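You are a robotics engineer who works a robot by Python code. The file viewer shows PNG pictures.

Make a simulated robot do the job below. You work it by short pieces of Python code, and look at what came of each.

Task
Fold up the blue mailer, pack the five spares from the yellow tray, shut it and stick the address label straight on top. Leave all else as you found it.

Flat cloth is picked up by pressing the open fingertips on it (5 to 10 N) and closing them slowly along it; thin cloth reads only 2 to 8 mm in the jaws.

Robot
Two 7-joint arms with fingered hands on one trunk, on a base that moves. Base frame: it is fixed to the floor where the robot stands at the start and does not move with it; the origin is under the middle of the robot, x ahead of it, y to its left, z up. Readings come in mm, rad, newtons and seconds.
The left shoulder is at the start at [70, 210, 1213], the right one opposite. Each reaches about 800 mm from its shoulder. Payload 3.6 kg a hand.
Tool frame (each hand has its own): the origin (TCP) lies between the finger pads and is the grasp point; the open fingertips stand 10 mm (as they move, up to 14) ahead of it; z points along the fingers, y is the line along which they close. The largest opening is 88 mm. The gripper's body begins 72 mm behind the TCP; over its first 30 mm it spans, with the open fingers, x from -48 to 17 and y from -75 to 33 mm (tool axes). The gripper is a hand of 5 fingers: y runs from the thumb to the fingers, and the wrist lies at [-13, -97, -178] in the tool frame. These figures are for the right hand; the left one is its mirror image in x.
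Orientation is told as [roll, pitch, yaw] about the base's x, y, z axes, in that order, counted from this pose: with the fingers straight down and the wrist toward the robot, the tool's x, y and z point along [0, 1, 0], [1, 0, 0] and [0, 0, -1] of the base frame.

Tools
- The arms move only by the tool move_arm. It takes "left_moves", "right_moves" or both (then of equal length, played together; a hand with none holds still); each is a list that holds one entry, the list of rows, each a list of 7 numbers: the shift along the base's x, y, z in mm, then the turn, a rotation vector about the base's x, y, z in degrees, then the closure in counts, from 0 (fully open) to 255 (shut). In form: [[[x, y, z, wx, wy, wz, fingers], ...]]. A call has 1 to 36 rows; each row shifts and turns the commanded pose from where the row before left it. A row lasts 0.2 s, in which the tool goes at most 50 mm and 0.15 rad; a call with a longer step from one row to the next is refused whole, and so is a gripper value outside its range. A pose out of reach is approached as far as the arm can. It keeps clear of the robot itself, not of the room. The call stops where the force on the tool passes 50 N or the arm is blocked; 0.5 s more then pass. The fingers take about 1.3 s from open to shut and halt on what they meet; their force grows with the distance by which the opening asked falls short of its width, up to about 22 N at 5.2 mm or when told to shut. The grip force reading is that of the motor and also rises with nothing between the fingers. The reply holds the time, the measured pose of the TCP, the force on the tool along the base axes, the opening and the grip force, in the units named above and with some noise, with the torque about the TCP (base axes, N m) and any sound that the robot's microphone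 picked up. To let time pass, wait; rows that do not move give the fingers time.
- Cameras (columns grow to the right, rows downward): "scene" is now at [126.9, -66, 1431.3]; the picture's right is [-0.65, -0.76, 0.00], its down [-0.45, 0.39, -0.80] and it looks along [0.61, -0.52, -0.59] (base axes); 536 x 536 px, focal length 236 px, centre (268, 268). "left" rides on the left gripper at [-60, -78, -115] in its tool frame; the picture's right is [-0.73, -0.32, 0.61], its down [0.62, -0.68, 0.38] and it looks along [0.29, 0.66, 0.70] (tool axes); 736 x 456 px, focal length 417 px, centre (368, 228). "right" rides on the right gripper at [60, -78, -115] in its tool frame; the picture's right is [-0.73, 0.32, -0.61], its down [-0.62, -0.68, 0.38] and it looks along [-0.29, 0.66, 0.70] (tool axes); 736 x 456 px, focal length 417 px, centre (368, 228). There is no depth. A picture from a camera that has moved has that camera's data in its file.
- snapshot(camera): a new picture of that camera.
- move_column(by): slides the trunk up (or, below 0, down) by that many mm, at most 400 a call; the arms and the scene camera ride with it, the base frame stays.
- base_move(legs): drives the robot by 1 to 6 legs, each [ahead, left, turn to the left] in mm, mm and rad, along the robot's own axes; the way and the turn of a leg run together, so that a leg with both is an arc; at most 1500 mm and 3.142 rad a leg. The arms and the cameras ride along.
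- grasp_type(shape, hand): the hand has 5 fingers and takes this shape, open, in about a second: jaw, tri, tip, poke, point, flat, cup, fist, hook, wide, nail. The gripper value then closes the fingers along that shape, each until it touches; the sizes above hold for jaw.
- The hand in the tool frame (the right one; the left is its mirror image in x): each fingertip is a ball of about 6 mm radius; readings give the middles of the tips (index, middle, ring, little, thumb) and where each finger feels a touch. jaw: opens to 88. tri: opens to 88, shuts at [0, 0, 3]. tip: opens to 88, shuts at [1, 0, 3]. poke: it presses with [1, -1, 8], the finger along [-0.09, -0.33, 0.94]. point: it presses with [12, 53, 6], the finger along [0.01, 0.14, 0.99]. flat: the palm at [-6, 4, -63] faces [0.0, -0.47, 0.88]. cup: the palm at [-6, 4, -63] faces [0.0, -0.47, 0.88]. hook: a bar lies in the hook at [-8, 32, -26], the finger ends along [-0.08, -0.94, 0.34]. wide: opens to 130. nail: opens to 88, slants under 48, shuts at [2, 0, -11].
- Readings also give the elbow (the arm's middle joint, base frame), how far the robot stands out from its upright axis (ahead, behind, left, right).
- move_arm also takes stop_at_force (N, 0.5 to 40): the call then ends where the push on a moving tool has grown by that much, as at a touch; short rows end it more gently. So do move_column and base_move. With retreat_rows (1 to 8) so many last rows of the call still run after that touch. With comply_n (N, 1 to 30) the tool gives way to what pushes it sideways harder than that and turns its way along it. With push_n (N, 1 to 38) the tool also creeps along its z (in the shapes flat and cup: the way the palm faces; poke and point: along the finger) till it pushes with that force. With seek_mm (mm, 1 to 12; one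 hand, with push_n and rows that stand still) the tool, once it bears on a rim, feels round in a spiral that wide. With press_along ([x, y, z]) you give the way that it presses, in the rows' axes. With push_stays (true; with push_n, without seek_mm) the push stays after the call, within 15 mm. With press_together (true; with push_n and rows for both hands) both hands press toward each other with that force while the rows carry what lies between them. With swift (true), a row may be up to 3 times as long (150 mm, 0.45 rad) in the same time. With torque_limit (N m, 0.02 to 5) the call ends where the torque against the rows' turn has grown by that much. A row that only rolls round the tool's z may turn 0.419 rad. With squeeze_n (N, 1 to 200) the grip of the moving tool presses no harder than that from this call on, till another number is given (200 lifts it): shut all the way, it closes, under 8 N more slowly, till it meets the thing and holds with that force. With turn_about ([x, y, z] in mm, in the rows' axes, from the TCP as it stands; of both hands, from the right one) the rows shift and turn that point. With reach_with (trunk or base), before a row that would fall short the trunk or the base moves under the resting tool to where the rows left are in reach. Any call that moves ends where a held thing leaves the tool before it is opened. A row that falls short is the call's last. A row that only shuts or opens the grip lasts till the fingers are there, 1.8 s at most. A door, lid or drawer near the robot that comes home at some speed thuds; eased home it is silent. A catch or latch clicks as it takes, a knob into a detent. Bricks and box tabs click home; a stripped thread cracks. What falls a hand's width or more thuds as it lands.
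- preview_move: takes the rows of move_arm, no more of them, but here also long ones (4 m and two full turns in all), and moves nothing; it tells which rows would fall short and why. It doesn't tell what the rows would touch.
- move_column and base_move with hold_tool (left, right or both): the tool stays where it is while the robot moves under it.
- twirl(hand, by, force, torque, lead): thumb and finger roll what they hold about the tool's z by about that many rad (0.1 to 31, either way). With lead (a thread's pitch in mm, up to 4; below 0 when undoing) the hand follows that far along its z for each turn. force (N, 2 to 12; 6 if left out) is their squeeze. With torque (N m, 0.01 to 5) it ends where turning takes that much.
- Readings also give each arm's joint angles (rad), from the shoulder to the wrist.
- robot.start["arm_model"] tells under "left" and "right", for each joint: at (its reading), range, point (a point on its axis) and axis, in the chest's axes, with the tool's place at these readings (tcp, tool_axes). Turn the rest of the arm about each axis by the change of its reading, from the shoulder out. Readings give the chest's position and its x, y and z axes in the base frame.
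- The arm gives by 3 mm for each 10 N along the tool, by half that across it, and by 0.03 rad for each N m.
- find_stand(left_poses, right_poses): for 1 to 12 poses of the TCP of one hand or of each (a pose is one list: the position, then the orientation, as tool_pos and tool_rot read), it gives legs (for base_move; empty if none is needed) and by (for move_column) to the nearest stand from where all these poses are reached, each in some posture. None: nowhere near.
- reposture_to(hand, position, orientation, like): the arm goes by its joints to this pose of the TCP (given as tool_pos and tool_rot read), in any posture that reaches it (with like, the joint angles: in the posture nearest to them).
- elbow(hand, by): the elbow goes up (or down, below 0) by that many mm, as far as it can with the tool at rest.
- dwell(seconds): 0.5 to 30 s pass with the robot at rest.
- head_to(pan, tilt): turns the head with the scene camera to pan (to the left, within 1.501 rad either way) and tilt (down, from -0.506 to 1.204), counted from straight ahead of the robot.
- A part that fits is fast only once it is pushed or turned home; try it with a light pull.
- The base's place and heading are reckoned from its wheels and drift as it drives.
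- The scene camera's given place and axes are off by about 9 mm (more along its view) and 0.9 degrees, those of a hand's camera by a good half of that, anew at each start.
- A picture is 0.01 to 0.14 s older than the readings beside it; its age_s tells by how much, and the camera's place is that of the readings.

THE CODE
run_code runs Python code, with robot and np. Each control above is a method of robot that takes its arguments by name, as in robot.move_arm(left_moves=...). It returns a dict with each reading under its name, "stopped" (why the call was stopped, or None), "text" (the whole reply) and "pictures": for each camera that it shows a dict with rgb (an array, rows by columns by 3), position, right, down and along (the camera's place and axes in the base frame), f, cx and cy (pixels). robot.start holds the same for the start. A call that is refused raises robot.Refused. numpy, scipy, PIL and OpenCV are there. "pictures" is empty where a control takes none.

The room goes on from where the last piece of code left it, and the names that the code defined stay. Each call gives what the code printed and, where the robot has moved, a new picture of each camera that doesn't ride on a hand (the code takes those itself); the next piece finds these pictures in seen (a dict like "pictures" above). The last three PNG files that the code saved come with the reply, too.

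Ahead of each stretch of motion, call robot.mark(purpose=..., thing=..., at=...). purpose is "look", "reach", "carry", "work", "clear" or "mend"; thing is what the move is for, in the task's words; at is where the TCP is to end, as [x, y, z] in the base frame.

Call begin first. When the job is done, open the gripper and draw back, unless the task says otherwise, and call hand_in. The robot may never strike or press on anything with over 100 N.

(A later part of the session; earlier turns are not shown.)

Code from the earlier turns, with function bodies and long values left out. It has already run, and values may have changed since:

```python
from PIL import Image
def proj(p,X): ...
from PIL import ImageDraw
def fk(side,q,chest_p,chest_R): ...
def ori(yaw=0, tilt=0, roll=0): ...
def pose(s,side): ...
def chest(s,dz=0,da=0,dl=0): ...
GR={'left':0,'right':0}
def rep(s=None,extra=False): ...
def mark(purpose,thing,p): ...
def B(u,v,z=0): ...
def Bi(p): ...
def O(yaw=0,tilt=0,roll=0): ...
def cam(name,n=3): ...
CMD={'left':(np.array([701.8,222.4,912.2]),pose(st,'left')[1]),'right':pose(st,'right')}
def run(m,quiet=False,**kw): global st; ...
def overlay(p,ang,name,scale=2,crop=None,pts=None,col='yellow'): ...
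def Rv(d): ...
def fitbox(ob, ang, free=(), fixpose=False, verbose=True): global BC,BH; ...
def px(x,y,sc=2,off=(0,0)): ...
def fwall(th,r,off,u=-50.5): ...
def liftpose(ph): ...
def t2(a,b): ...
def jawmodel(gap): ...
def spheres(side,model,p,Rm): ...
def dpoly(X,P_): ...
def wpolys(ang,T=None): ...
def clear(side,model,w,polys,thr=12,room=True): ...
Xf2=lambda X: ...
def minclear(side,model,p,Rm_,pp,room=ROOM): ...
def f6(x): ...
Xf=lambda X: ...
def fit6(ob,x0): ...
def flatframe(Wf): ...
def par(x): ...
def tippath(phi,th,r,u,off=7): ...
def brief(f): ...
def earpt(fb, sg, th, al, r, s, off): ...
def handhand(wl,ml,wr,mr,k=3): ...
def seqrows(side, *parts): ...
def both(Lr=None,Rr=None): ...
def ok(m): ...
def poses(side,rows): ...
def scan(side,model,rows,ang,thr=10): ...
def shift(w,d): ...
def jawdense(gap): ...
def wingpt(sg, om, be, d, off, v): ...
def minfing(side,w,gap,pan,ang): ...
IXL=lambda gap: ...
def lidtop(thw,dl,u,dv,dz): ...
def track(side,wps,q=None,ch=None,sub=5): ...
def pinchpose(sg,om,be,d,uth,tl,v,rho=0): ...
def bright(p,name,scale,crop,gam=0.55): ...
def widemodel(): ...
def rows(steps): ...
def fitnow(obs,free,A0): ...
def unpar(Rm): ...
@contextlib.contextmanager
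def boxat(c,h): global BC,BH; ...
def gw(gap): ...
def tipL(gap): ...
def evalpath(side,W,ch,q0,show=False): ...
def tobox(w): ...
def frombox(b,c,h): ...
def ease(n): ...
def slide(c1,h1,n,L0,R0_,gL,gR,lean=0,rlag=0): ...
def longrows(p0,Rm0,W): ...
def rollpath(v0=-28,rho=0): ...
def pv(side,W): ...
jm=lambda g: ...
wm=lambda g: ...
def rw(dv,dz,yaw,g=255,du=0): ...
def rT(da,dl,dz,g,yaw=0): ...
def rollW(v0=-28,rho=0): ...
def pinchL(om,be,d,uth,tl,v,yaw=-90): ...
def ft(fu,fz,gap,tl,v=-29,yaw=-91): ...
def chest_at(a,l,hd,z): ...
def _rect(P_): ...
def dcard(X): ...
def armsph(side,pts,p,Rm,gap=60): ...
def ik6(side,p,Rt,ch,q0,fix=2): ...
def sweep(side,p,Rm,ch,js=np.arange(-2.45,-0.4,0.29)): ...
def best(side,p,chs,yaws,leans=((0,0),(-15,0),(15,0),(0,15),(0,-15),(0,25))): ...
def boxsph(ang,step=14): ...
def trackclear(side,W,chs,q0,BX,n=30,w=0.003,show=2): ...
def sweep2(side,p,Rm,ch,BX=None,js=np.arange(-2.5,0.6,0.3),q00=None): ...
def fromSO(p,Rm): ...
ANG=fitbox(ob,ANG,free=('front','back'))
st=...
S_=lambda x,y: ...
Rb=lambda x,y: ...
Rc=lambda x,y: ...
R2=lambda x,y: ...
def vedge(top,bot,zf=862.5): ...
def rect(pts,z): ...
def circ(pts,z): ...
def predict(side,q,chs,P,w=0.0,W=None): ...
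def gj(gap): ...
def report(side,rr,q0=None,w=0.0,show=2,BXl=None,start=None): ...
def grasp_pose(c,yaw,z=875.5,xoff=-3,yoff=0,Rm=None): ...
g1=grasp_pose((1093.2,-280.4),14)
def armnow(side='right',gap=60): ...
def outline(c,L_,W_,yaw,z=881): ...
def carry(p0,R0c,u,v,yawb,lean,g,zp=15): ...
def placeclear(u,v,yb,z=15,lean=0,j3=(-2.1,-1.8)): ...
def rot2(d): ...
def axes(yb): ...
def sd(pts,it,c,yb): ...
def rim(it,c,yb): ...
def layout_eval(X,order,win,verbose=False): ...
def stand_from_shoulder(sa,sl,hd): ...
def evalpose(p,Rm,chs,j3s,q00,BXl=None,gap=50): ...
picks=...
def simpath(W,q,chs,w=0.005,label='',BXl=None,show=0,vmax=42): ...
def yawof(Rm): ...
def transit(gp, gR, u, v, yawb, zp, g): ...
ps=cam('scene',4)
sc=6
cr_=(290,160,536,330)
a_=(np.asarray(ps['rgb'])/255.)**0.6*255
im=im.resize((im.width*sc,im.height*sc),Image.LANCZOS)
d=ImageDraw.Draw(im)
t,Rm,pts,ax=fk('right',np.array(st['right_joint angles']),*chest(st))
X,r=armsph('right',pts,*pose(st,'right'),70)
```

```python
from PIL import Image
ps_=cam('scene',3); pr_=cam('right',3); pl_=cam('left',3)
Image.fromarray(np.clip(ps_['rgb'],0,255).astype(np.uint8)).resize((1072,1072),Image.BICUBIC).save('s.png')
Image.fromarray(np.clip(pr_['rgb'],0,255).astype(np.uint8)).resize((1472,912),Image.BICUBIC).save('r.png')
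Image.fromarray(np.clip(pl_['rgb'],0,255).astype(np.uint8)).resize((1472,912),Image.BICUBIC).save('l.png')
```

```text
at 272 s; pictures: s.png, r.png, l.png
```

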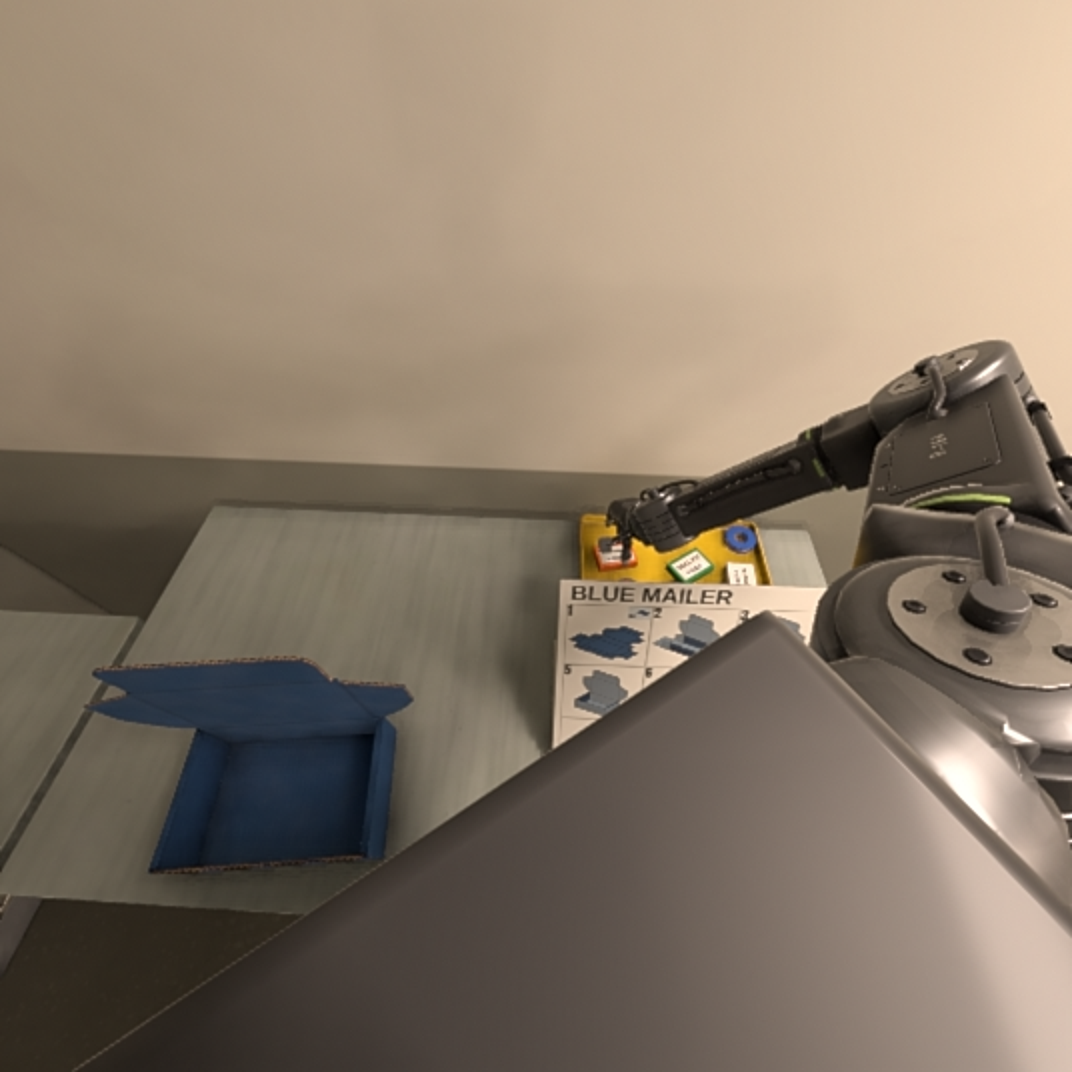

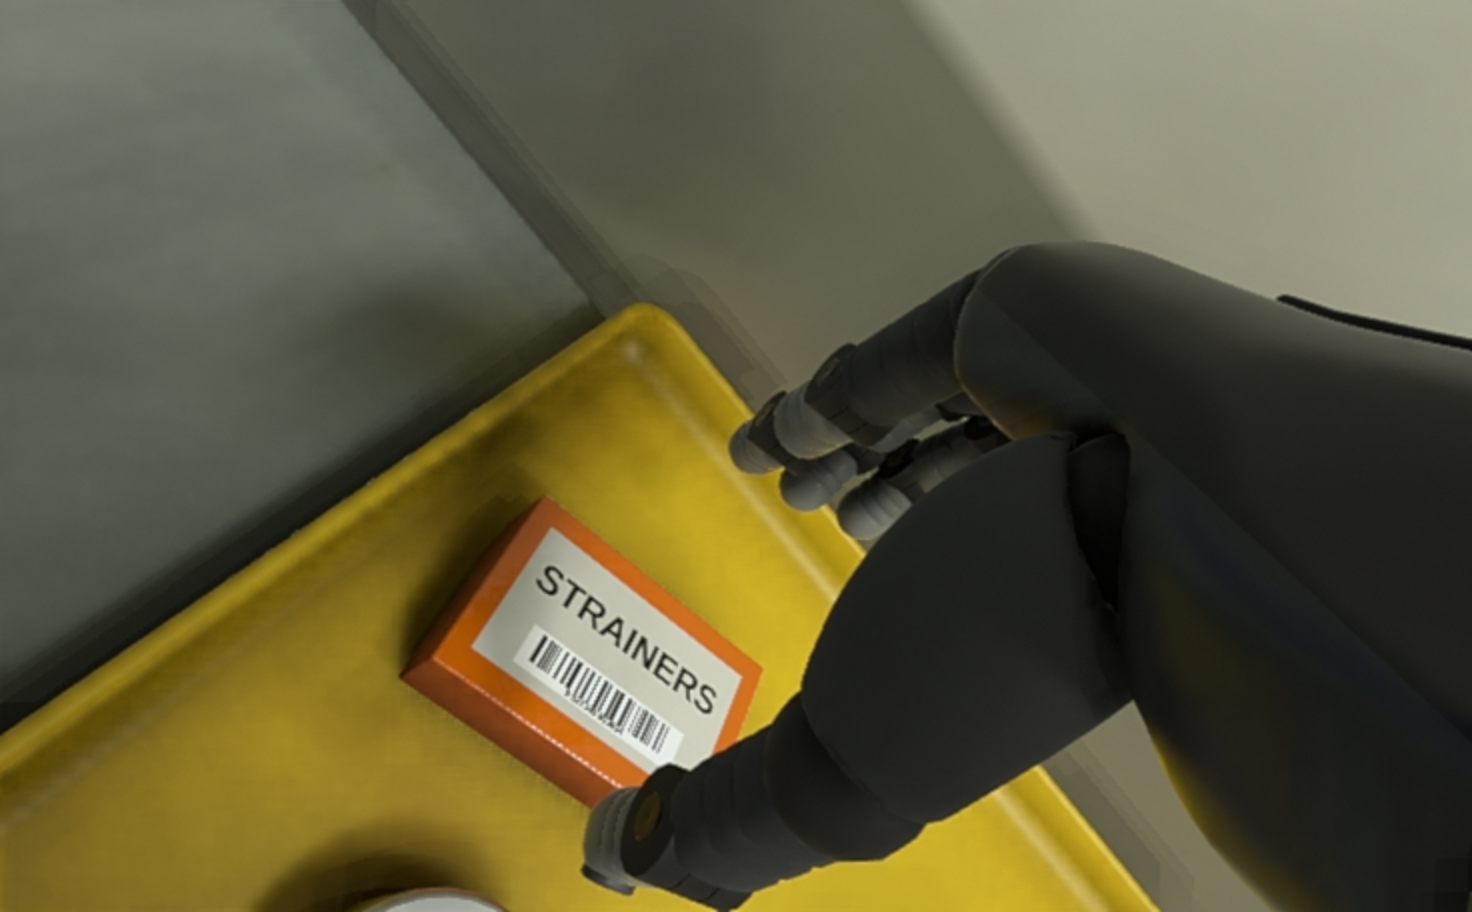

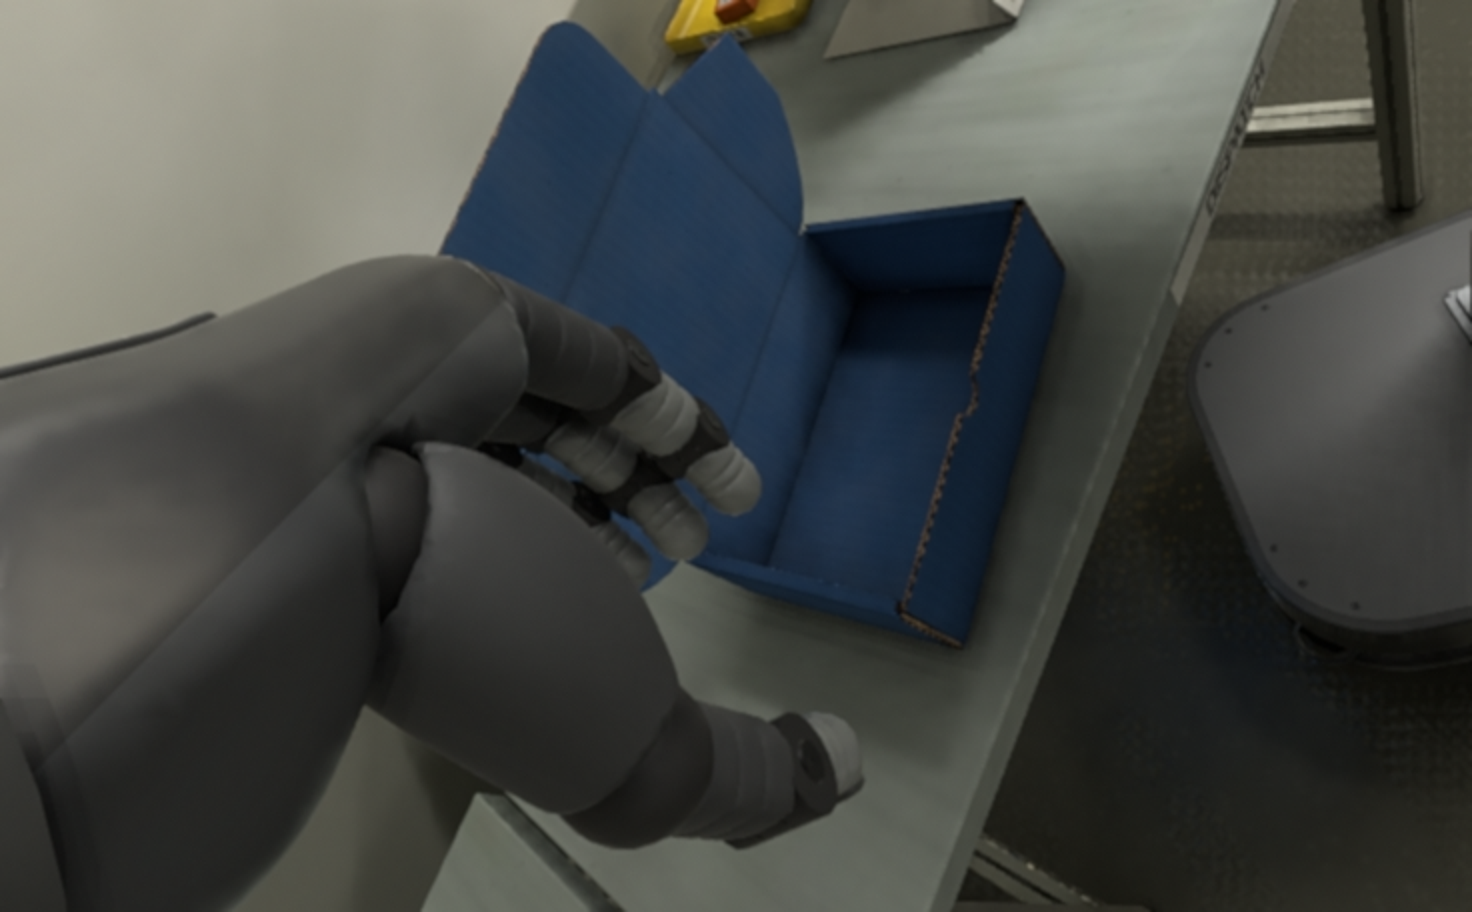

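```python
pts=outline((1093.2,-280.4),69,44,13)
p,Rm=pose(st,'right'); tips=[p+Rm@np.array(t) for t in [(5,41.5,2.5),(-9,41.5,3),(0,-41.5,2)]]
gp,gR=g1
tg=[gp+gR@np.array(t) for t in [(5,35,2.5),(-9,35,3),(-23,35,0),(0,-35,2)]]
overlay(pr_,None,'r.png',2,None,pts+tips+tg+[np.array([1019.7+24.5*np.cos(t),-296.8+24.5*np.sin(t),881]) for t in np.linspace(0,6.28,16)])
print(np.round(tg), [np.linalg.norm(t[:2]-[1019.7,-296.8])-24.5-6 for t in tg])
rr=seqrows('right',([(gp+[0,0,25],gR,gj(58)),(gp,gR,gj(58))],dict(n=5)))
report('right',rr,w=0.005,show=1)
print(st['text'])
```

```text
[[1125. -264.  873.]
 [1129. -278.  872.]
 [1132. -291.  876.]
 [1059. -286.  874.]] [np.float64(79.95457571865471), np.float64(80.064590899737), np.float64(81.93150903756646), np.float64(9.800145107278425)]
0 [1092. -277.  923.] [ 1.1  1.2 -2.1  1.7  0.1 -0.6  1.9] e0 m0.47 elb [ 931. -479. 1331.] card 46(9) lid-arm 336 hand 302(23) wall 32
1 [1092. -277.  909.] [ 1.1  1.2 -2.1  1.6  0.1 -0.6  2. ] e0 m0.51 elb [ 931. -474. 1321.] card 44(9) lid-arm 334 hand 302(23) wall 34
2 [1092. -277.  895.] [ 1.   1.1 -2.   1.6  0.1 -0.6  2. ] e0 m0.55 elb [ 930. -469. 1310.] card 40(8) lid-arm 333 hand 302(23) wall 34
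3 [1092. -277.  882.] [ 1.   1.1 -2.   1.5  0.  -0.6  2. ] e0 m0.59 elb [ 929. -464. 1299.] card 37(8) lid-arm 333 hand 302(23) wall 34
4 [1092. -277.  876.] [ 0.9  1.1 -1.9  1.5  0.  -0.6  2. ] e0 m0.62 elb [ 928. -463. 1294.] card 36(8) lid-arm 333 hand 302(23) wall 34
min card, box-arm, box-hand, wall [ 37. 333. 302.  33.]
time_s: 271.5
left_tool_pos: [555.3, 80.8, 1187.6]
left_tool_rot: [-0.003, 0.003, -1.021]
left_contact_force: [1.0, -0.6, -0.7]
left_wrist_torque: [0.02, 0.01, 0.01]
left_finger_gap: 43.6
left_grasp_force: 0.1
left_shape: wide
left_fingertips: [[-5.2, 27.8, 2.9], [10.2, 27.0, 3.1], [22.3, 28.1, -0.1], [34.7, 28.5, -10.3], [-0.2, -27.2, 2.0]]
left_joint angles: [0.904, 2.119, -1.312, 2.138, -0.728, 0.99, 1.587]
left_elbow: [261.3, 99.6, 1488.5]
right_tool_pos: [893.6, -684.7, 931.1]
right_tool_rot: [0.0, 0.0, -0.161]
right_contact_force: [-0.5, 0.0, -0.1]
right_wrist_torque: [-0.01, 0.0, 0.02]
right_finger_gap: 70.9
right_grasp_force: 0.1
right_shape: jaw
right_fingertips: [[4.8, 40.0, 6.4], [-8.4, 38.9, 3.6], [-22.6, 41.0, 0.9], [-36.7, 41.2, -12.8], [0.3, -40.4, 2.4]]
right_joint angles: [1.196, 1.213, -2.136, 1.73, 0.133, -0.672, 1.934]
right_elbow: [665.1, -815.0, 1337.9]
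right joints allow a turn about the tool's z of: [2.269, -2.967]
trunk travel left (down, up): [-939.0, 1.0]
robot x, y, heading: [388.5, -369.1, 0.2]
stands out: [490.0, 267.0, 565.0, 558.0]
chest position: [387.6, -369.8, 1399.3]
chest axes: [[0.9801, 0.1984, -0.001], [-0.1984, 0.9801, -0.0001], [0.001, 0.0003, 1.0]]
head pan, tilt: [-0.55, 0.948]
stops so far: 1, the hardest at 52 N
at 272 s; pictures: r.png
```

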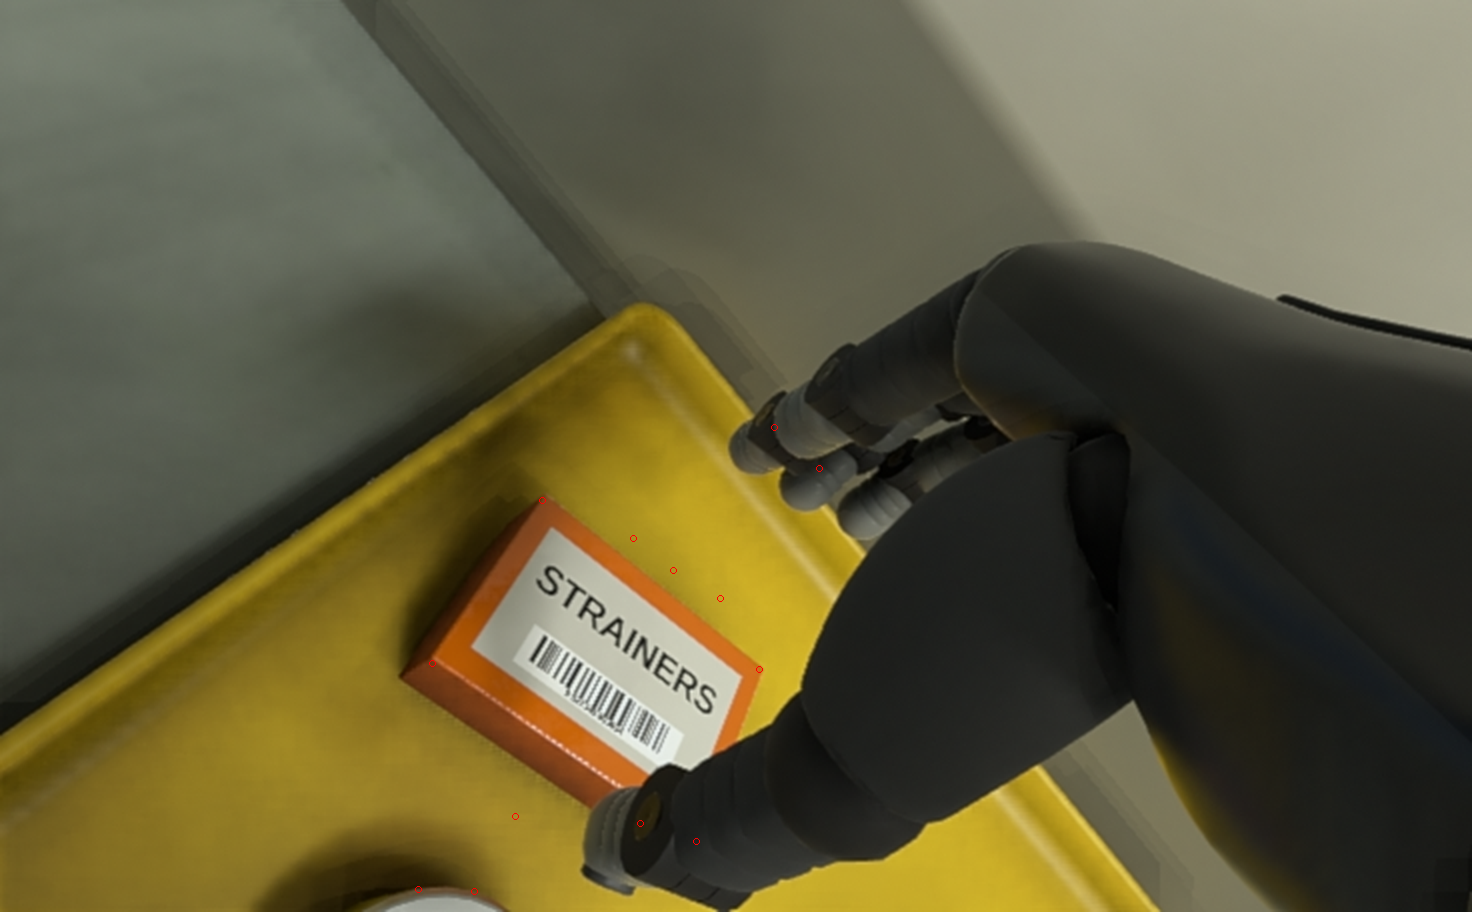

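```python
gp,gR=grasp_pose((1093.2,-280.4),13.5,z=876.5,xoff=-4); g1=(gp,gR)
mark('reach','spare: STRAINERS box',gp)
rr=seqrows('right',([(gp+[0,0,22],gR,gj(60))],dict(n=3)))
run({'right_moves':[rr]},quiet=True)
rr=seqrows('right',([(gp,gR,gj(60))],dict(n=3)))
run({'right_moves':[rr]},stop_at_force=5)
print(st['right_fingertips']); armnow()
if not st['stopped']:
    run({'right_moves':[[rT(0,0,0,255)]]},squeeze_n=10)
    print(st['right_fingertips'])
pr_=cam('right',2); Image.fromarray(pr_['rgb']).resize((1472,912),Image.BICUBIC).save('r.png')
```

```text
cmd-meas right [ 0.7 -1.6  0.3]
t 274.1 stopped: None
  left [ 478.3  294.1 1187.5] yaw -35.2 tilt -0.2 roll -0.2 F [ 0.4 -0.5  0.4] gap 43.6 gf 0.3 q [0.9, 2.12, -1.31, 2.14, -0.73, 0.99, 1.59]
  right [1091.6 -275.   876.2] yaw 13.7 tilt -0.2 roll -0.1 F [-0.5 -0.3  0.3] gap 60.5 gf 0.0 q [1.02, 1.08, -2.07, 1.53, 0.02, -0.62, 2.09]
  > right joints allow a turn about the tool's z of: [2.443, -2.094]
  > stops so far: 1, the hardest at 52 N
[[5.0, 36.2, 4.0], [-8.9, 35.8, 3.0], [-22.8, 36.7, -0.1], [-35.9, 37.2, -10.5], [0.5, -36.5, 3.1]]
now: elbow [ 938. -456. 1301.] card 37(8) box 299(36)
  cmd-meas right [ 0.5 -1.3  0.3]
t 275.5 stopped: None
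  left [ 478.3  294.  1187.5] yaw -35.2 tilt -0.2 roll -0.2 F [ 1.1 -0.3 -0.5] gap 43.6 gf 0.0 q [0.9, 2.12, -1.31, 2.14, -0.73, 0.99, 1.59]
  right [1091.8 -275.2  876.2] yaw 13.7 tilt -0.2 roll -0.1 F [ 0.  -0.5 -1.3] gap 39.8 gf 10.1 q [1.02, 1.08, -2.07, 1.53, 0.02, -0.62, 2.09]
  > left_mean force: [0.08, -0.09, 0.06]
  > right_mean force: [0.03, 0.03, -0.01]
  > right_touch: [[5.0, 22.3, 3.2], [-8.6, 21.4, 2.9], [-21.8, 19.6, -0.1], -, [1.0, -22.9, 2.2]]
  > right joints allow a turn about the tool's z of: [2.443, -2.094]
  > stops so far: 1, the hardest at 52 N
[[5.8, 25.6, 2.7], [-9.4, 26.0, 2.8], [-22.7, 23.0, 0.5], [-34.6, 24.1, -9.9], [1.2, -27.1, 2.2]]
at 276 s; pictures: scene, r.png
```

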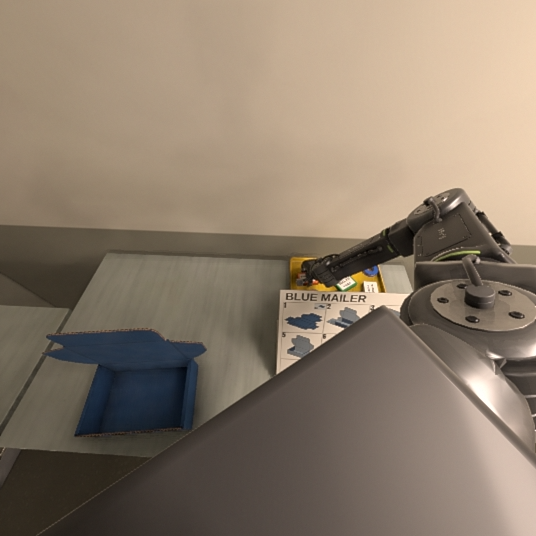

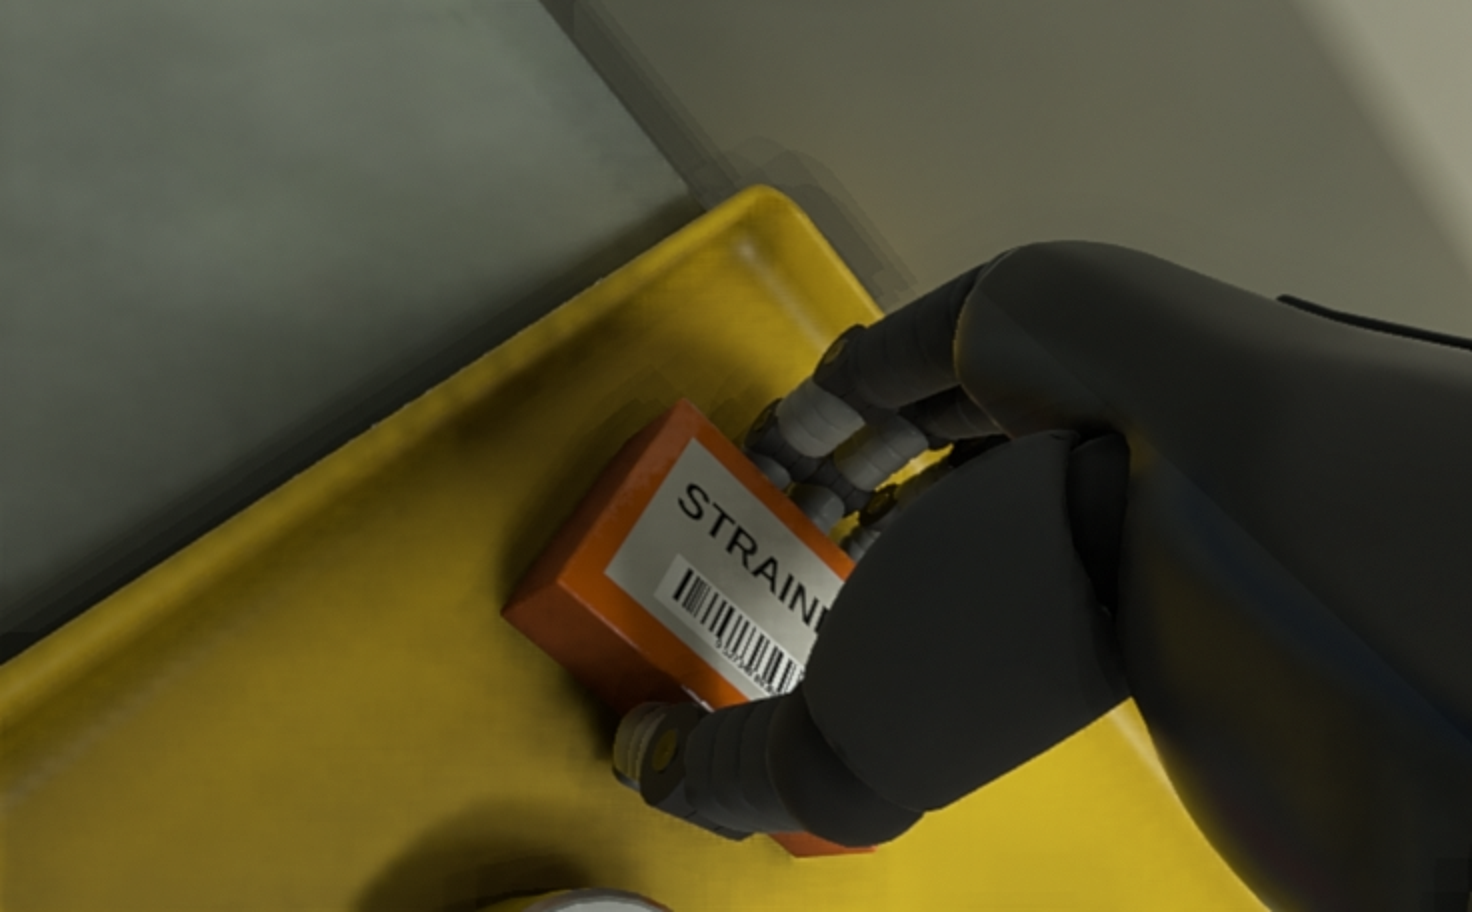

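```python
W=transit(gp,gR,-26,4,58,15,255)
rrA=seqrows('right',(W[:6],dict(vmax=42)))
q,e=report('right',rrA,w=0.005,show=1)
ok({'right_moves':[rrA]})
```

```text
0 [1092. -277.  898.] [ 1.1  1.1 -2.1  1.6  0.1 -0.6  2. ] e0 m0.51 elb [ 933. -468. 1314.] card 42(8) lid-arm 332 hand 301(23) wall 52
1 [1092. -276.  937.] [ 1.1  1.2 -2.   1.7  0.2 -0.7  1.9] e0 m0.52 elb [ 926. -489. 1337.] card 49(9) lid-arm 338 hand 301(23) wall 51
2 [1090. -269.  978.] [ 1.2  1.3 -2.   1.8  0.3 -0.7  1.6] e0 m0.52 elb [ 916. -508. 1356.] card 59(11) lid-arm 347 hand 301(23) wall 51
3 [1086. -256. 1016.] [ 1.3  1.4 -2.   1.9  0.4 -0.7  1.4] e0 m0.55 elb [ 907. -522. 1369.] card 71(36) lid-arm 353 hand 300(23) wall 53
4 [1080. -242. 1050.] [ 1.4  1.4 -2.   2.   0.6 -0.7  1.2] e0 m0.49 elb [ 900. -530. 1377.] card 72(36) lid-arm 353 hand 300(23) wall 57
5 [1070. -224. 1080.] [ 1.4  1.5 -1.9  2.1  0.7 -0.8  1.1] e0 m0.42 elb [ 898. -533. 1382.] card 79(36) lid-arm 349 hand 297(23) wall 67
6 [1052. -200. 1109.] [ 1.5  1.5 -1.9  2.2  0.7 -0.8  1.1] e0 m0.33 elb [ 900. -530. 1385.] card 91(36) lid-arm 340 hand 290(23) wall 83
7 [1030. -173. 1135.] [ 1.5  1.4 -1.8  2.3  0.8 -0.9  1. ] e0 m0.26 elb [ 909. -521. 1388.] card 107(36) lid-arm 328 hand 281(23) wall 104
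8 [1006. -145. 1155.] [ 1.5  1.4 -1.8  2.3  0.8 -1.   1.1] e0 m0.20 elb [ 921. -506. 1390.] card 97(26) lid-arm 314 hand 271(23) wall 128
9 [ 983. -117. 1166.] [ 1.5  1.3 -1.8  2.4  0.8 -1.1  1.1] e0 m0.16 elb [ 936. -485. 1391.] card 93(26) lid-arm 295 hand 246(0) wall 151
10 [ 959.  -90. 1172.] [ 1.5  1.2 -1.7  2.4  0.8 -1.1  1.2] e0 m0.13 elb [ 952. -457. 1391.] card 98(26) lid-arm 268 hand 219(0) wall 172
11 [ 934.  -62. 1178.] [ 1.5  1.  -1.7  2.4  0.8 -1.2  1.2] e0 m0.12 elb [ 967. -422. 1392.] card 114(26) lid-arm 241 hand 194(0) wall 157
12 [ 907.  -33. 1183.] [ 1.6  0.9 -1.7  2.4  0.8 -1.3  1.3] e0 m0.12 elb [ 978. -382. 1394.] card 136(26) lid-arm 216 hand 162(0) wall 145
13 [ 879.   -4. 1187.] [ 1.6  0.8 -1.7  2.4  0.8 -1.3  1.4] e0 m0.10 elb [ 984. -338. 1397.] card 164(22) lid-arm 192 hand 124(0) wall 139
14 [ 850.   25. 1191.] [ 1.6  0.6 -1.7  2.3  0.9 -1.3  1.5] e0 m0.07 elb [ 984. -293. 1403.] card 192(22) lid-arm 172 hand 89(0) wall 140
15 [ 821.   53. 1193.] [ 1.6  0.5 -1.7  2.3  0.9 -1.4  1.5] e0 m0.05 elb [ 977. -249. 1410.] card 217(3) lid-arm 157 hand 59(0) wall 147
16 [ 792.   80. 1195.] [ 1.6  0.3 -1.7  2.2  0.9 -1.4  1.6] e0 m0.05 elb [ 964. -209. 1418.] card 223(3) lid-arm 146 hand 38(0) wall 159
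17 [ 762.  105. 1195.] [ 1.7  0.2 -1.7  2.1  0.9 -1.4  1.6] e0 m0.05 elb [ 947. -173. 1425.] card 228(3) lid-arm 142 hand 34(3) wall 177
18 [ 725.  132. 1190.] [ 1.7  0.  -1.8  2.   0.9 -1.4  1.6] e0 m0.05 elb [ 920. -132. 1428.] card 232(3) lid-arm 142 hand 36(6) wall 204
19 [ 686.  158. 1178.] [ 1.7 -0.1 -1.8  1.9  0.9 -1.4  1.7] e0 m0.06 elb [ 888.  -96. 1426.] card 235(3) lid-arm 147 hand 52(9) wall 236
20 [ 666.  174. 1163.] [ 1.7 -0.2 -1.8  1.8  0.9 -1.3  1.7] e0 m0.09 elb [ 867.  -77. 1420.] card 235(3) lid-arm 145 hand 60(9) wall 256
21 [ 665.  179. 1141.] [ 1.6 -0.2 -1.9  1.8  0.9 -1.3  1.7] e0 m0.13 elb [ 862.  -73. 1411.] card 229(3) lid-arm 129 hand 54(10) wall 261
22 [ 666.  182. 1108.] [ 1.6 -0.3 -1.9  1.8  0.8 -1.2  1.7] e0 m0.15 elb [ 857.  -69. 1391.] card 217(3) lid-arm 106 hand 43(11) wall 267
23 [ 667.  185. 1065.] [ 1.5 -0.3 -2.   1.7  0.7 -1.2  1.8] e0 m0.13 elb [ 850.  -67. 1362.] card 197(4) lid-arm 83 hand 43(11) wall 273
24 [ 669.  186. 1024.] [ 1.4 -0.3 -2.1  1.6  0.6 -1.2  1.8] e0 m0.12 elb [ 844.  -69. 1332.] card 171(4) lid-arm 70 hand 40(11) wall 280
25 [ 670.  186. 1000.] [ 1.3 -0.3 -2.1  1.5  0.6 -1.1  1.8] e0 m0.12 elb [ 840.  -73. 1312.] card 153(4) lid-arm 53 hand 39(19) wall 284
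min card, box-arm, box-hand, wall [42. 53. 35. 52.]
26 rows: every row is in reach
at 276 s; pictures: scene
```

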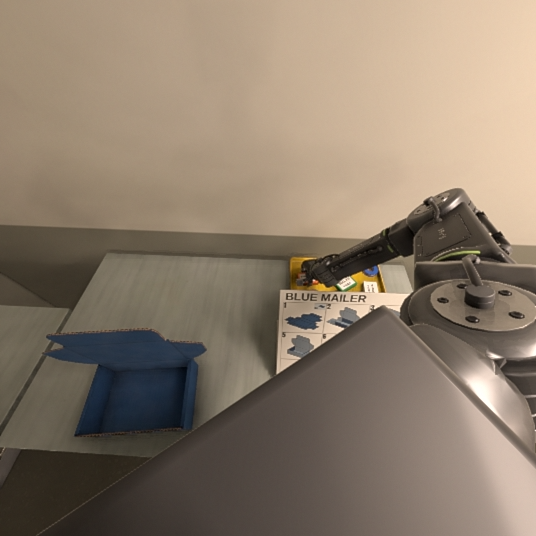

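```python
mark('carry','spare: STRAINERS box',W[-1][0])
Wa=W[:5]+[(B(-22,-19,235),W[5][1],255)]
rrA=seqrows('right',(Wa,dict(vmax=42)))
if ok({'right_moves':[rrA]}):
    run({'right_moves':[rrA]}); armnow()
    rrB=seqrows('right',(W[5:],dict(vmax=40)))
    report('right',rrB,w=0.005,show=1)
pr_=cam('right',2); Image.fromarray(pr_['rgb']).resize((1472,912),Image.BICUBIC).save('r0.png')
overlay(pr_,ANG,'r.png',2)
pl_=cam('left',2); overlay(pl_,ANG,'l.png',2)
```

```text
24 rows: every row is in reach
  cmd-meas right [0.9 0.7 1.3]
t 281.7 stopped: None
  left [ 477.   297.2 1187.2] yaw -35.2 tilt -0.2 roll -0.2 F [-0.6 -0.1  0. ] gap 43.6 gf 0.0 q [0.9, 2.12, -1.32, 2.14, -0.73, 0.98, 1.59]
  right [ 666.5  180.8 1093.7] yaw 64.2 tilt -0.1 roll -0.0 F [-0.1 -0.5 -0.5] gap 38.4 gf 9.5 q [1.3, -0.18, -1.8, 1.75, 0.62, -1.41, 1.56]
  > right_touch: [[5.3, 22.9, 2.7], [-8.7, 21.3, 3.8], [-22.8, 20.5, -0.4], [-34.6, 18.9, -5.8], [-0.2, -23.4, 1.6]]
  > right joints allow a turn about the tool's z of: [0.349, -1.047]
  > stops so far: 1, the hardest at 52 N
now: elbow [ 864.  -92. 1316.] card 147(4) box 32(24)
0 [ 668.  183. 1070.] [ 1.3 -0.2 -1.8  1.7  0.6 -1.4  1.6] e0 m0.06 elb [ 860.  -89. 1308.] card 139(4) lid-arm 85 hand 42(19) wall 263
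1 [ 669.  185. 1026.] [ 1.2 -0.2 -1.9  1.6  0.5 -1.3  1.6] e0 m0.14 elb [ 850.  -92. 1286.] card 119(4) lid-arm 59 hand 39(11) wall 273
2 [672. 186. 982.] [ 1.1 -0.2 -2.   1.5  0.4 -1.2  1.6] e0 m0.20 elb [ 839.  -97. 1261.] card 99(4) lid-arm 35 hand 36(11) wall 285
3 [685. 188. 939.] [ 1.  -0.2 -2.   1.4  0.4 -1.1  1.6] e0 m0.20 elb [ 828. -106. 1238.] card 81(4) lid-arm 20 hand 24(11) wall 296
4 [690. 188. 895.] [ 0.9 -0.2 -2.   1.2  0.3 -1.   1.6] e0 m0.18 elb [ 808. -113. 1215.] card 71(4) lid-arm 21 hand 21(11) wall 315
5 [690. 188. 875.] [ 0.9 -0.2 -2.   1.1  0.3 -0.9  1.5] e0 m0.16 elb [ 795. -117. 1202.] card 70(4) lid-arm 25 hand 20(11) wall 329
min card, box-arm, box-hand, wall [ 71.  21.  21. 264.]
at 282 s; pictures: scene, r0.png, r.png, l.png
```

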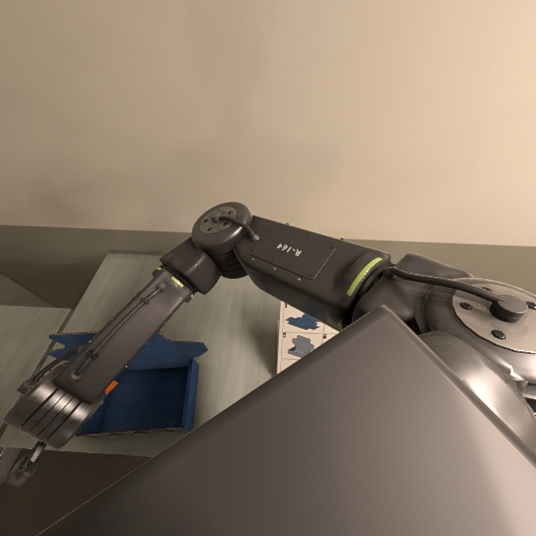

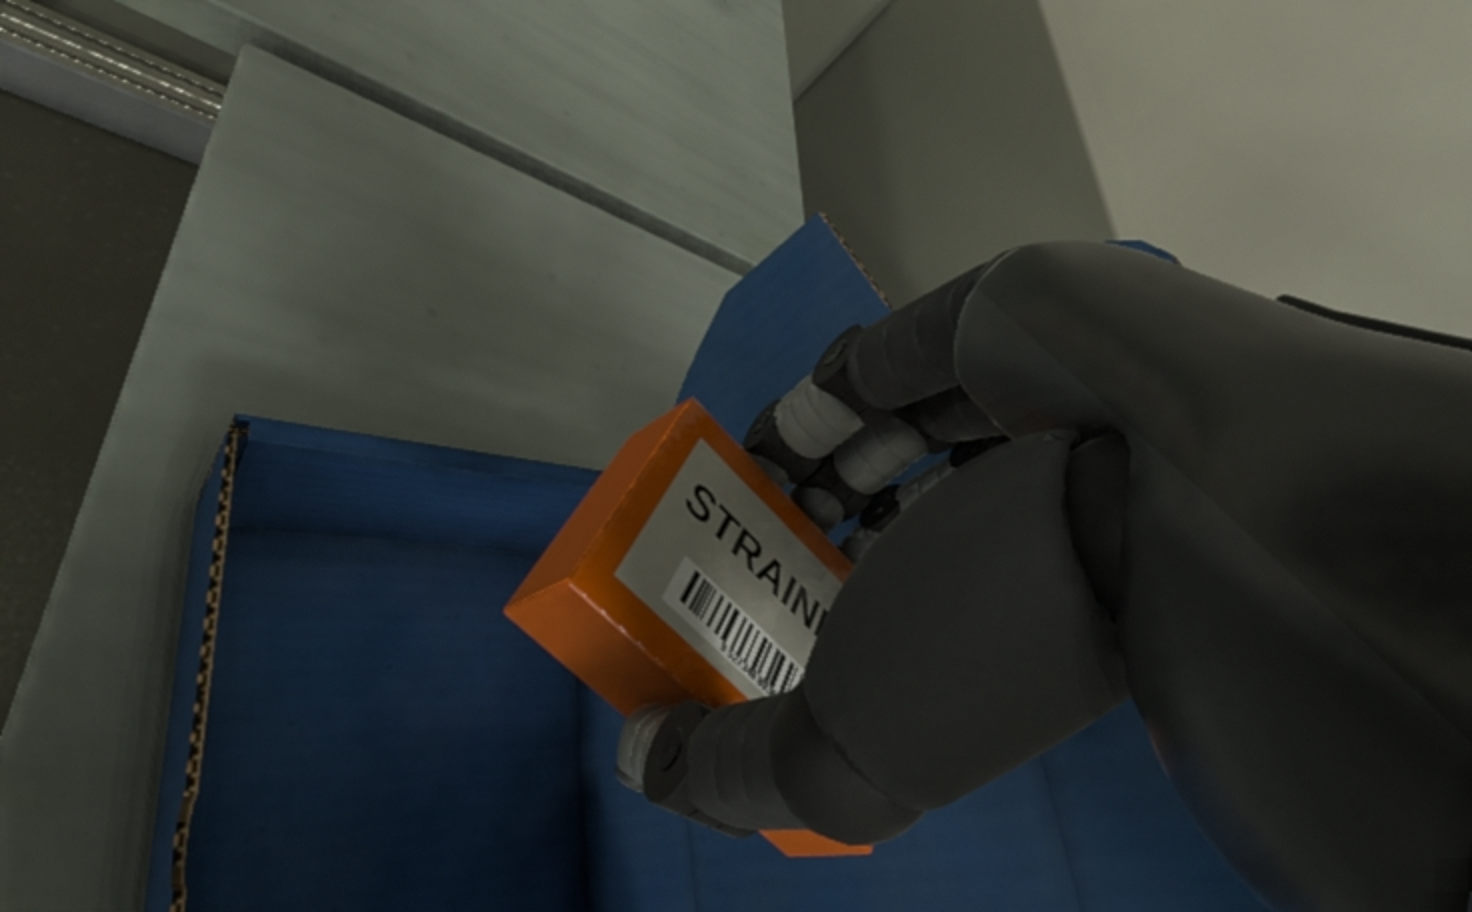

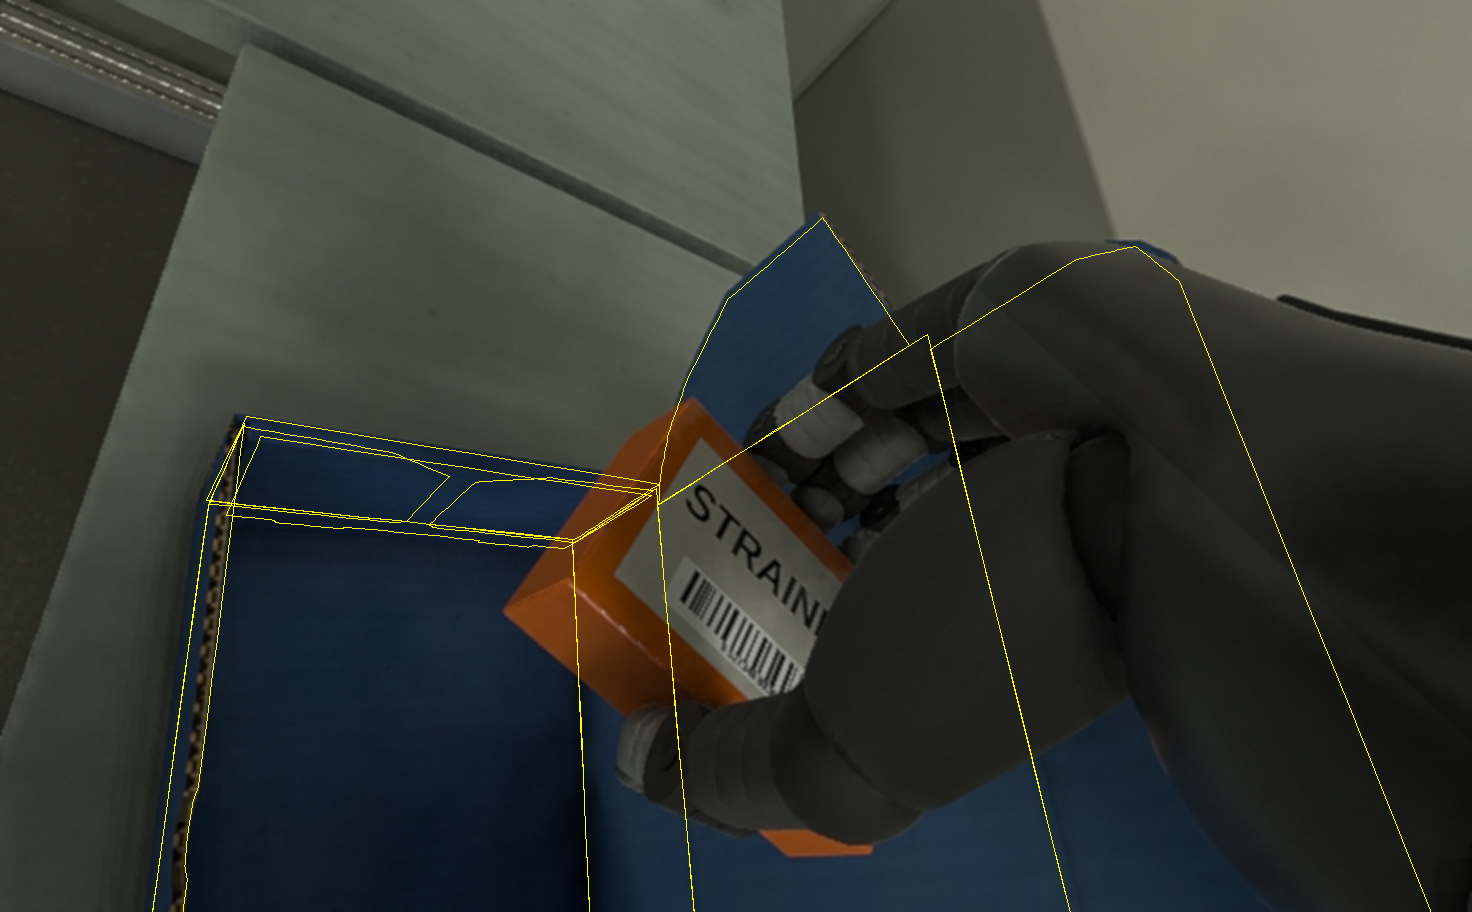

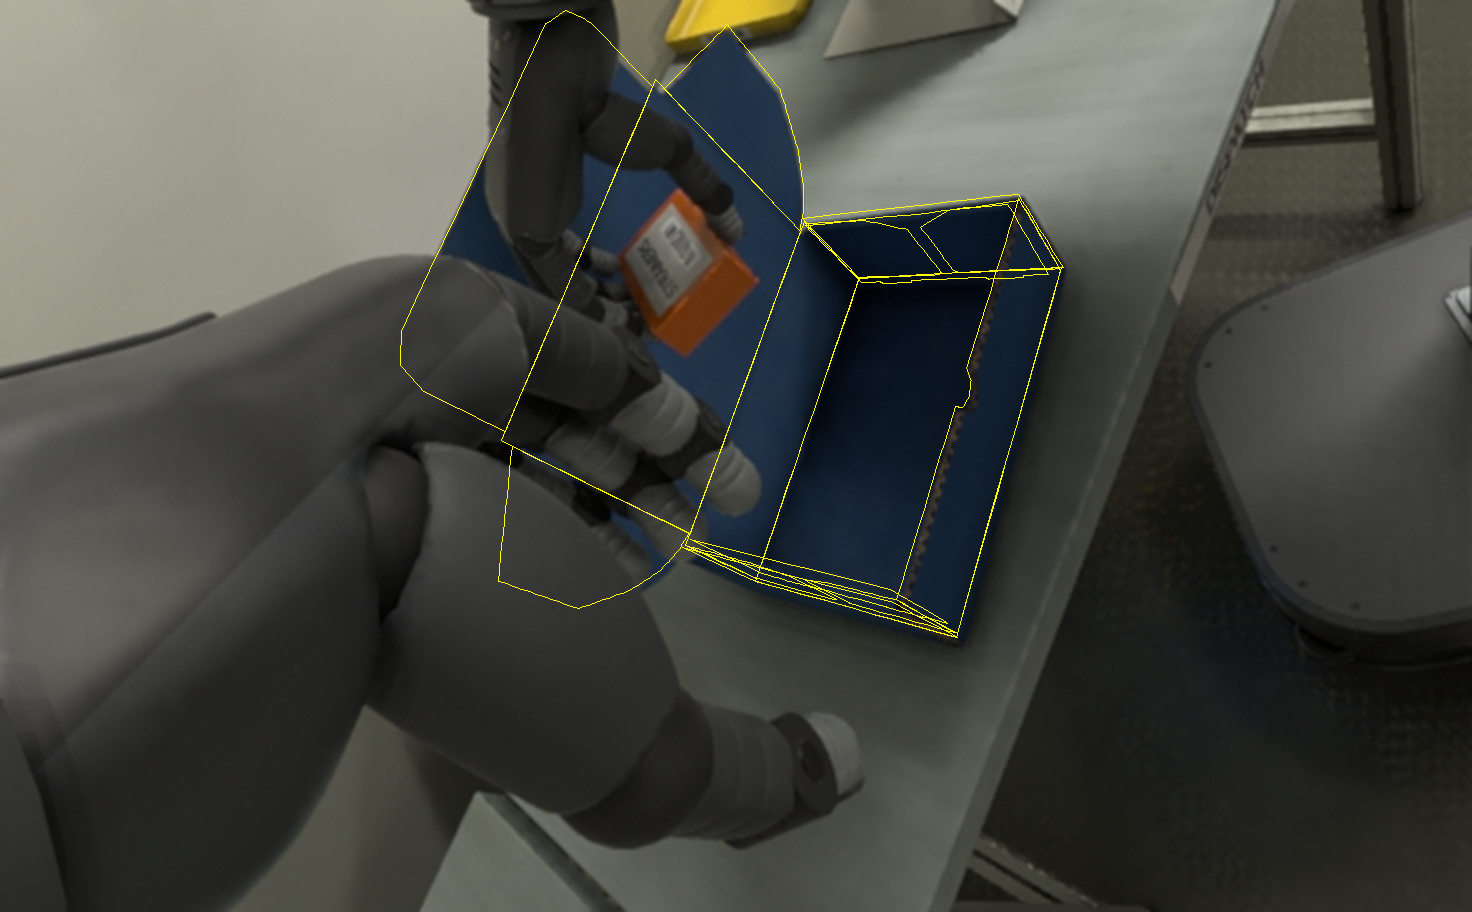

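```python
chs=chest(st); BX=boxsph(ANG); q0=np.array(st['right_joint angles'])
for z in (140,80,15):
    print('z',z)
    for o in sweep2('right',B(-26,4 if z<100 else -16,z),O(58),chs,BX,js=np.arange(-2.3,-1.0,0.15),q00=q0):
        print('  ',np.round(o[0],2),'card %d lid %d'%(o[1],o[2]),np.round(o[3]),'m%.2f'%o[4])
```

```text
z 140
   [ 1.4 -0.3 -2.1  1.5  0.6 -1.1  1.8] card 169 lid 56 [ 836.  -65. 1326.] m0.09
   [ 1.2 -0.2 -2.   1.5  0.5 -1.2  1.6] card 120 lid 46 [ 843.  -88. 1283.] m0.18
   [ 1.  -0.2 -1.9  1.5  0.4 -1.3  1.5] card 78 lid 41 [ 839. -111. 1243.] m0.14
   [ 0.9 -0.1 -1.7  1.5  0.3 -1.3  1.3] card 48 lid 43 [ 824. -132. 1208.] m0.08
   [ 0.7 -0.1 -1.6  1.5  0.1 -1.4  1.1] card 41 lid 50 [ 801. -151. 1177.] m0.05
   [ 0.6 -0.1 -1.4  1.5  0.  -1.4  1. ] card 53 lid 61 [ 770. -167. 1151.] m0.04
   [ 0.4 -0.2 -1.2  1.5 -0.1 -1.4  0.8] card 78 lid 72 [ 732. -181. 1133.] m0.05
   [ 0.2 -0.2 -1.1  1.5 -0.3 -1.3  0.6] card 112 lid 72 [ 687. -190. 1123.] m0.09
z 80
   [ 1.3 -0.3 -2.3  1.4  0.6 -0.9  1.9] card 151 lid 19 [ 821.  -66. 1300.] m0.06
   [ 1.1 -0.3 -2.1  1.4  0.5 -1.   1.7] card 113 lid 15 [ 831.  -87. 1269.] m0.14
   [ 1.  -0.2 -2.   1.4  0.4 -1.1  1.6] card 79 lid 17 [ 831. -108. 1239.] m0.21
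   [ 0.9 -0.1 -1.9  1.4  0.3 -1.1  1.4] card 52 lid 21 [ 824. -128. 1211.] m0.26
   [ 0.8 -0.1 -1.7  1.4  0.2 -1.1  1.3] card 39 lid 29 [ 810. -146. 1185.] m0.26
   [ 0.6 -0.1 -1.6  1.4  0.1 -1.2  1.1] card 42 lid 39 [ 790. -163. 1163.] m0.25
   [ 0.5 -0.1 -1.4  1.4 -0.  -1.2  1. ] card 55 lid 47 [ 764. -177. 1144.] m0.25
   [ 0.4 -0.2 -1.2  1.4 -0.1 -1.2  0.8] card 75 lid 52 [ 734. -187. 1131.] m0.25
   [ 0.3 -0.2 -1.1  1.4 -0.2 -1.1  0.7] card 101 lid 52 [ 700. -194. 1122.] m0.19
z 15
   [ 1.  -0.3 -2.3  1.1  0.4 -0.8  1.8] card 108 lid 16 [ 794.  -85. 1239.] m0.06
   [ 0.9 -0.3 -2.1  1.1  0.3 -0.9  1.6] card 86 lid 22 [ 797. -102. 1219.] m0.12
   [ 0.8 -0.2 -2.   1.1  0.2 -0.9  1.5] card 68 lid 25 [ 794. -119. 1200.] m0.17
   [ 0.8 -0.2 -1.9  1.1  0.1 -0.9  1.4] card 59 lid 25 [ 786. -135. 1181.] m0.20
   [ 0.7 -0.2 -1.7  1.1  0.1 -1.   1.3] card 58 lid 27 [ 774. -149. 1165.] m0.22
   [ 0.6 -0.2 -1.6  1.1 -0.  -1.   1.1] card 64 lid 33 [ 758. -162. 1151.] m0.23
   [ 0.5 -0.2 -1.4  1.1 -0.1 -0.9  1. ] card 75 lid 42 [ 739. -173. 1139.] m0.22
   [ 0.3 -0.2 -1.2  1.1 -0.2 -0.9  0.9] card 90 lid 51 [ 716. -181. 1130.] m0.19
   [ 0.3 -0.2 -1.1  1.1 -0.3 -0.9  0.8] card 109 lid 51 [ 692. -186. 1125.] m0.16
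at 282 s; pictures: none, as the robot has not moved
```

```python
Rp=O(58)
rrB=seqrows('right',([(B(-26,-16,140),Rp,255),(B(-26,2,55),Rp,255),(B(-26,4,28),Rp,255)],dict(vmax=42)))
if ok({'right_moves':[rrB]}):
    run({'right_moves':[rrB]}); armnow()
    if not st['stopped']:
        run({'right_moves':[rows([(0,0,-5,255),(0,0,-4,255),(0,0,-3,255),(0,0,-3,255)])]},stop_at_force=2.5)
        print(Bi(pose(st,'right')[0]))
pr_=cam('right',2); overlay(pr_,ANG,'r.png',2)
pl_=cam('left',2); bright(pl_,'l.png',3,(250,0,600,380),0.7)
```

```text
6 rows: every row is in reach
  cmd-meas right [ 2.   0.5 -0.4]
t 283.4 stopped: None
  left [ 476.9  297.2 1187.2] yaw -35.2 tilt -0.2 roll -0.2 F [-0.4 -0.4 -0.1] gap 43.6 gf 0.0 q [0.9, 2.12, -1.32, 2.14, -0.73, 0.98, 1.59]
  right [687.8 187.5 888.4] yaw 64.2 tilt -0.1 roll 0.0 F [-0.5  0.6 -1. ] gap 38.0 gf 10.7 q [0.59, -0.16, -1.6, 1.16, 0.01, -1.01, 1.17]
  > right_touch: [[4.8, 23.5, 2.6], [-9.4, 21.7, 3.3], [-22.1, 21.2, 1.4], -, [-0.3, -23.5, 3.0]]
  > right joints allow a turn about the tool's z of: [0.0, -0.873]
  > stops so far: 1, the hardest at 52 N
now: elbow [ 775. -160. 1153.] card 57(4) box 12(24)
  cmd-meas right [ 1.1 -0.4 -1.8]
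t 285.0 stopped: stopped in row 4 (right hand): the force on the tool changed by as much as was asked; the commanded pose now lies on the row's line, as far along as the tool got
  left [ 477.1  297.3 1187.1] yaw -35.2 tilt -0.2 roll -0.2 F [-0.8 -0.1 -0.1] gap 43.6 gf 0.1 q [0.9, 2.11, -1.32, 2.14, -0.73, 0.98, 1.59]
  right [688.8 188.4 874.8] yaw 64.2 tilt -0.1 roll -0.1 F [ 0.2 -1.2  1.4] gap 38.0 gf 10.2 q [0.58, -0.18, -1.6, 1.09, -0.01, -0.97, 1.18]
  > right_touch: [[5.1, 23.5, 3.0], [-8.0, 21.7, 4.1], [-22.6, 19.9, 0.6], [-35.8, 18.9, -7.5], [-0.2, -22.3, 2.0]]
  > right joints allow a turn about the tool's z of: [0.0, -0.873]
  > stops so far: 1, the hardest at 52 N
  > stopped in row 4 (right hand): the force on the tool changed by as much as was asked; the commanded pose now lies on the row's line, as far along as the tool got
[-26.6   2.9  14.8]
at 285 s; pictures: scene, r.png, l.png
```

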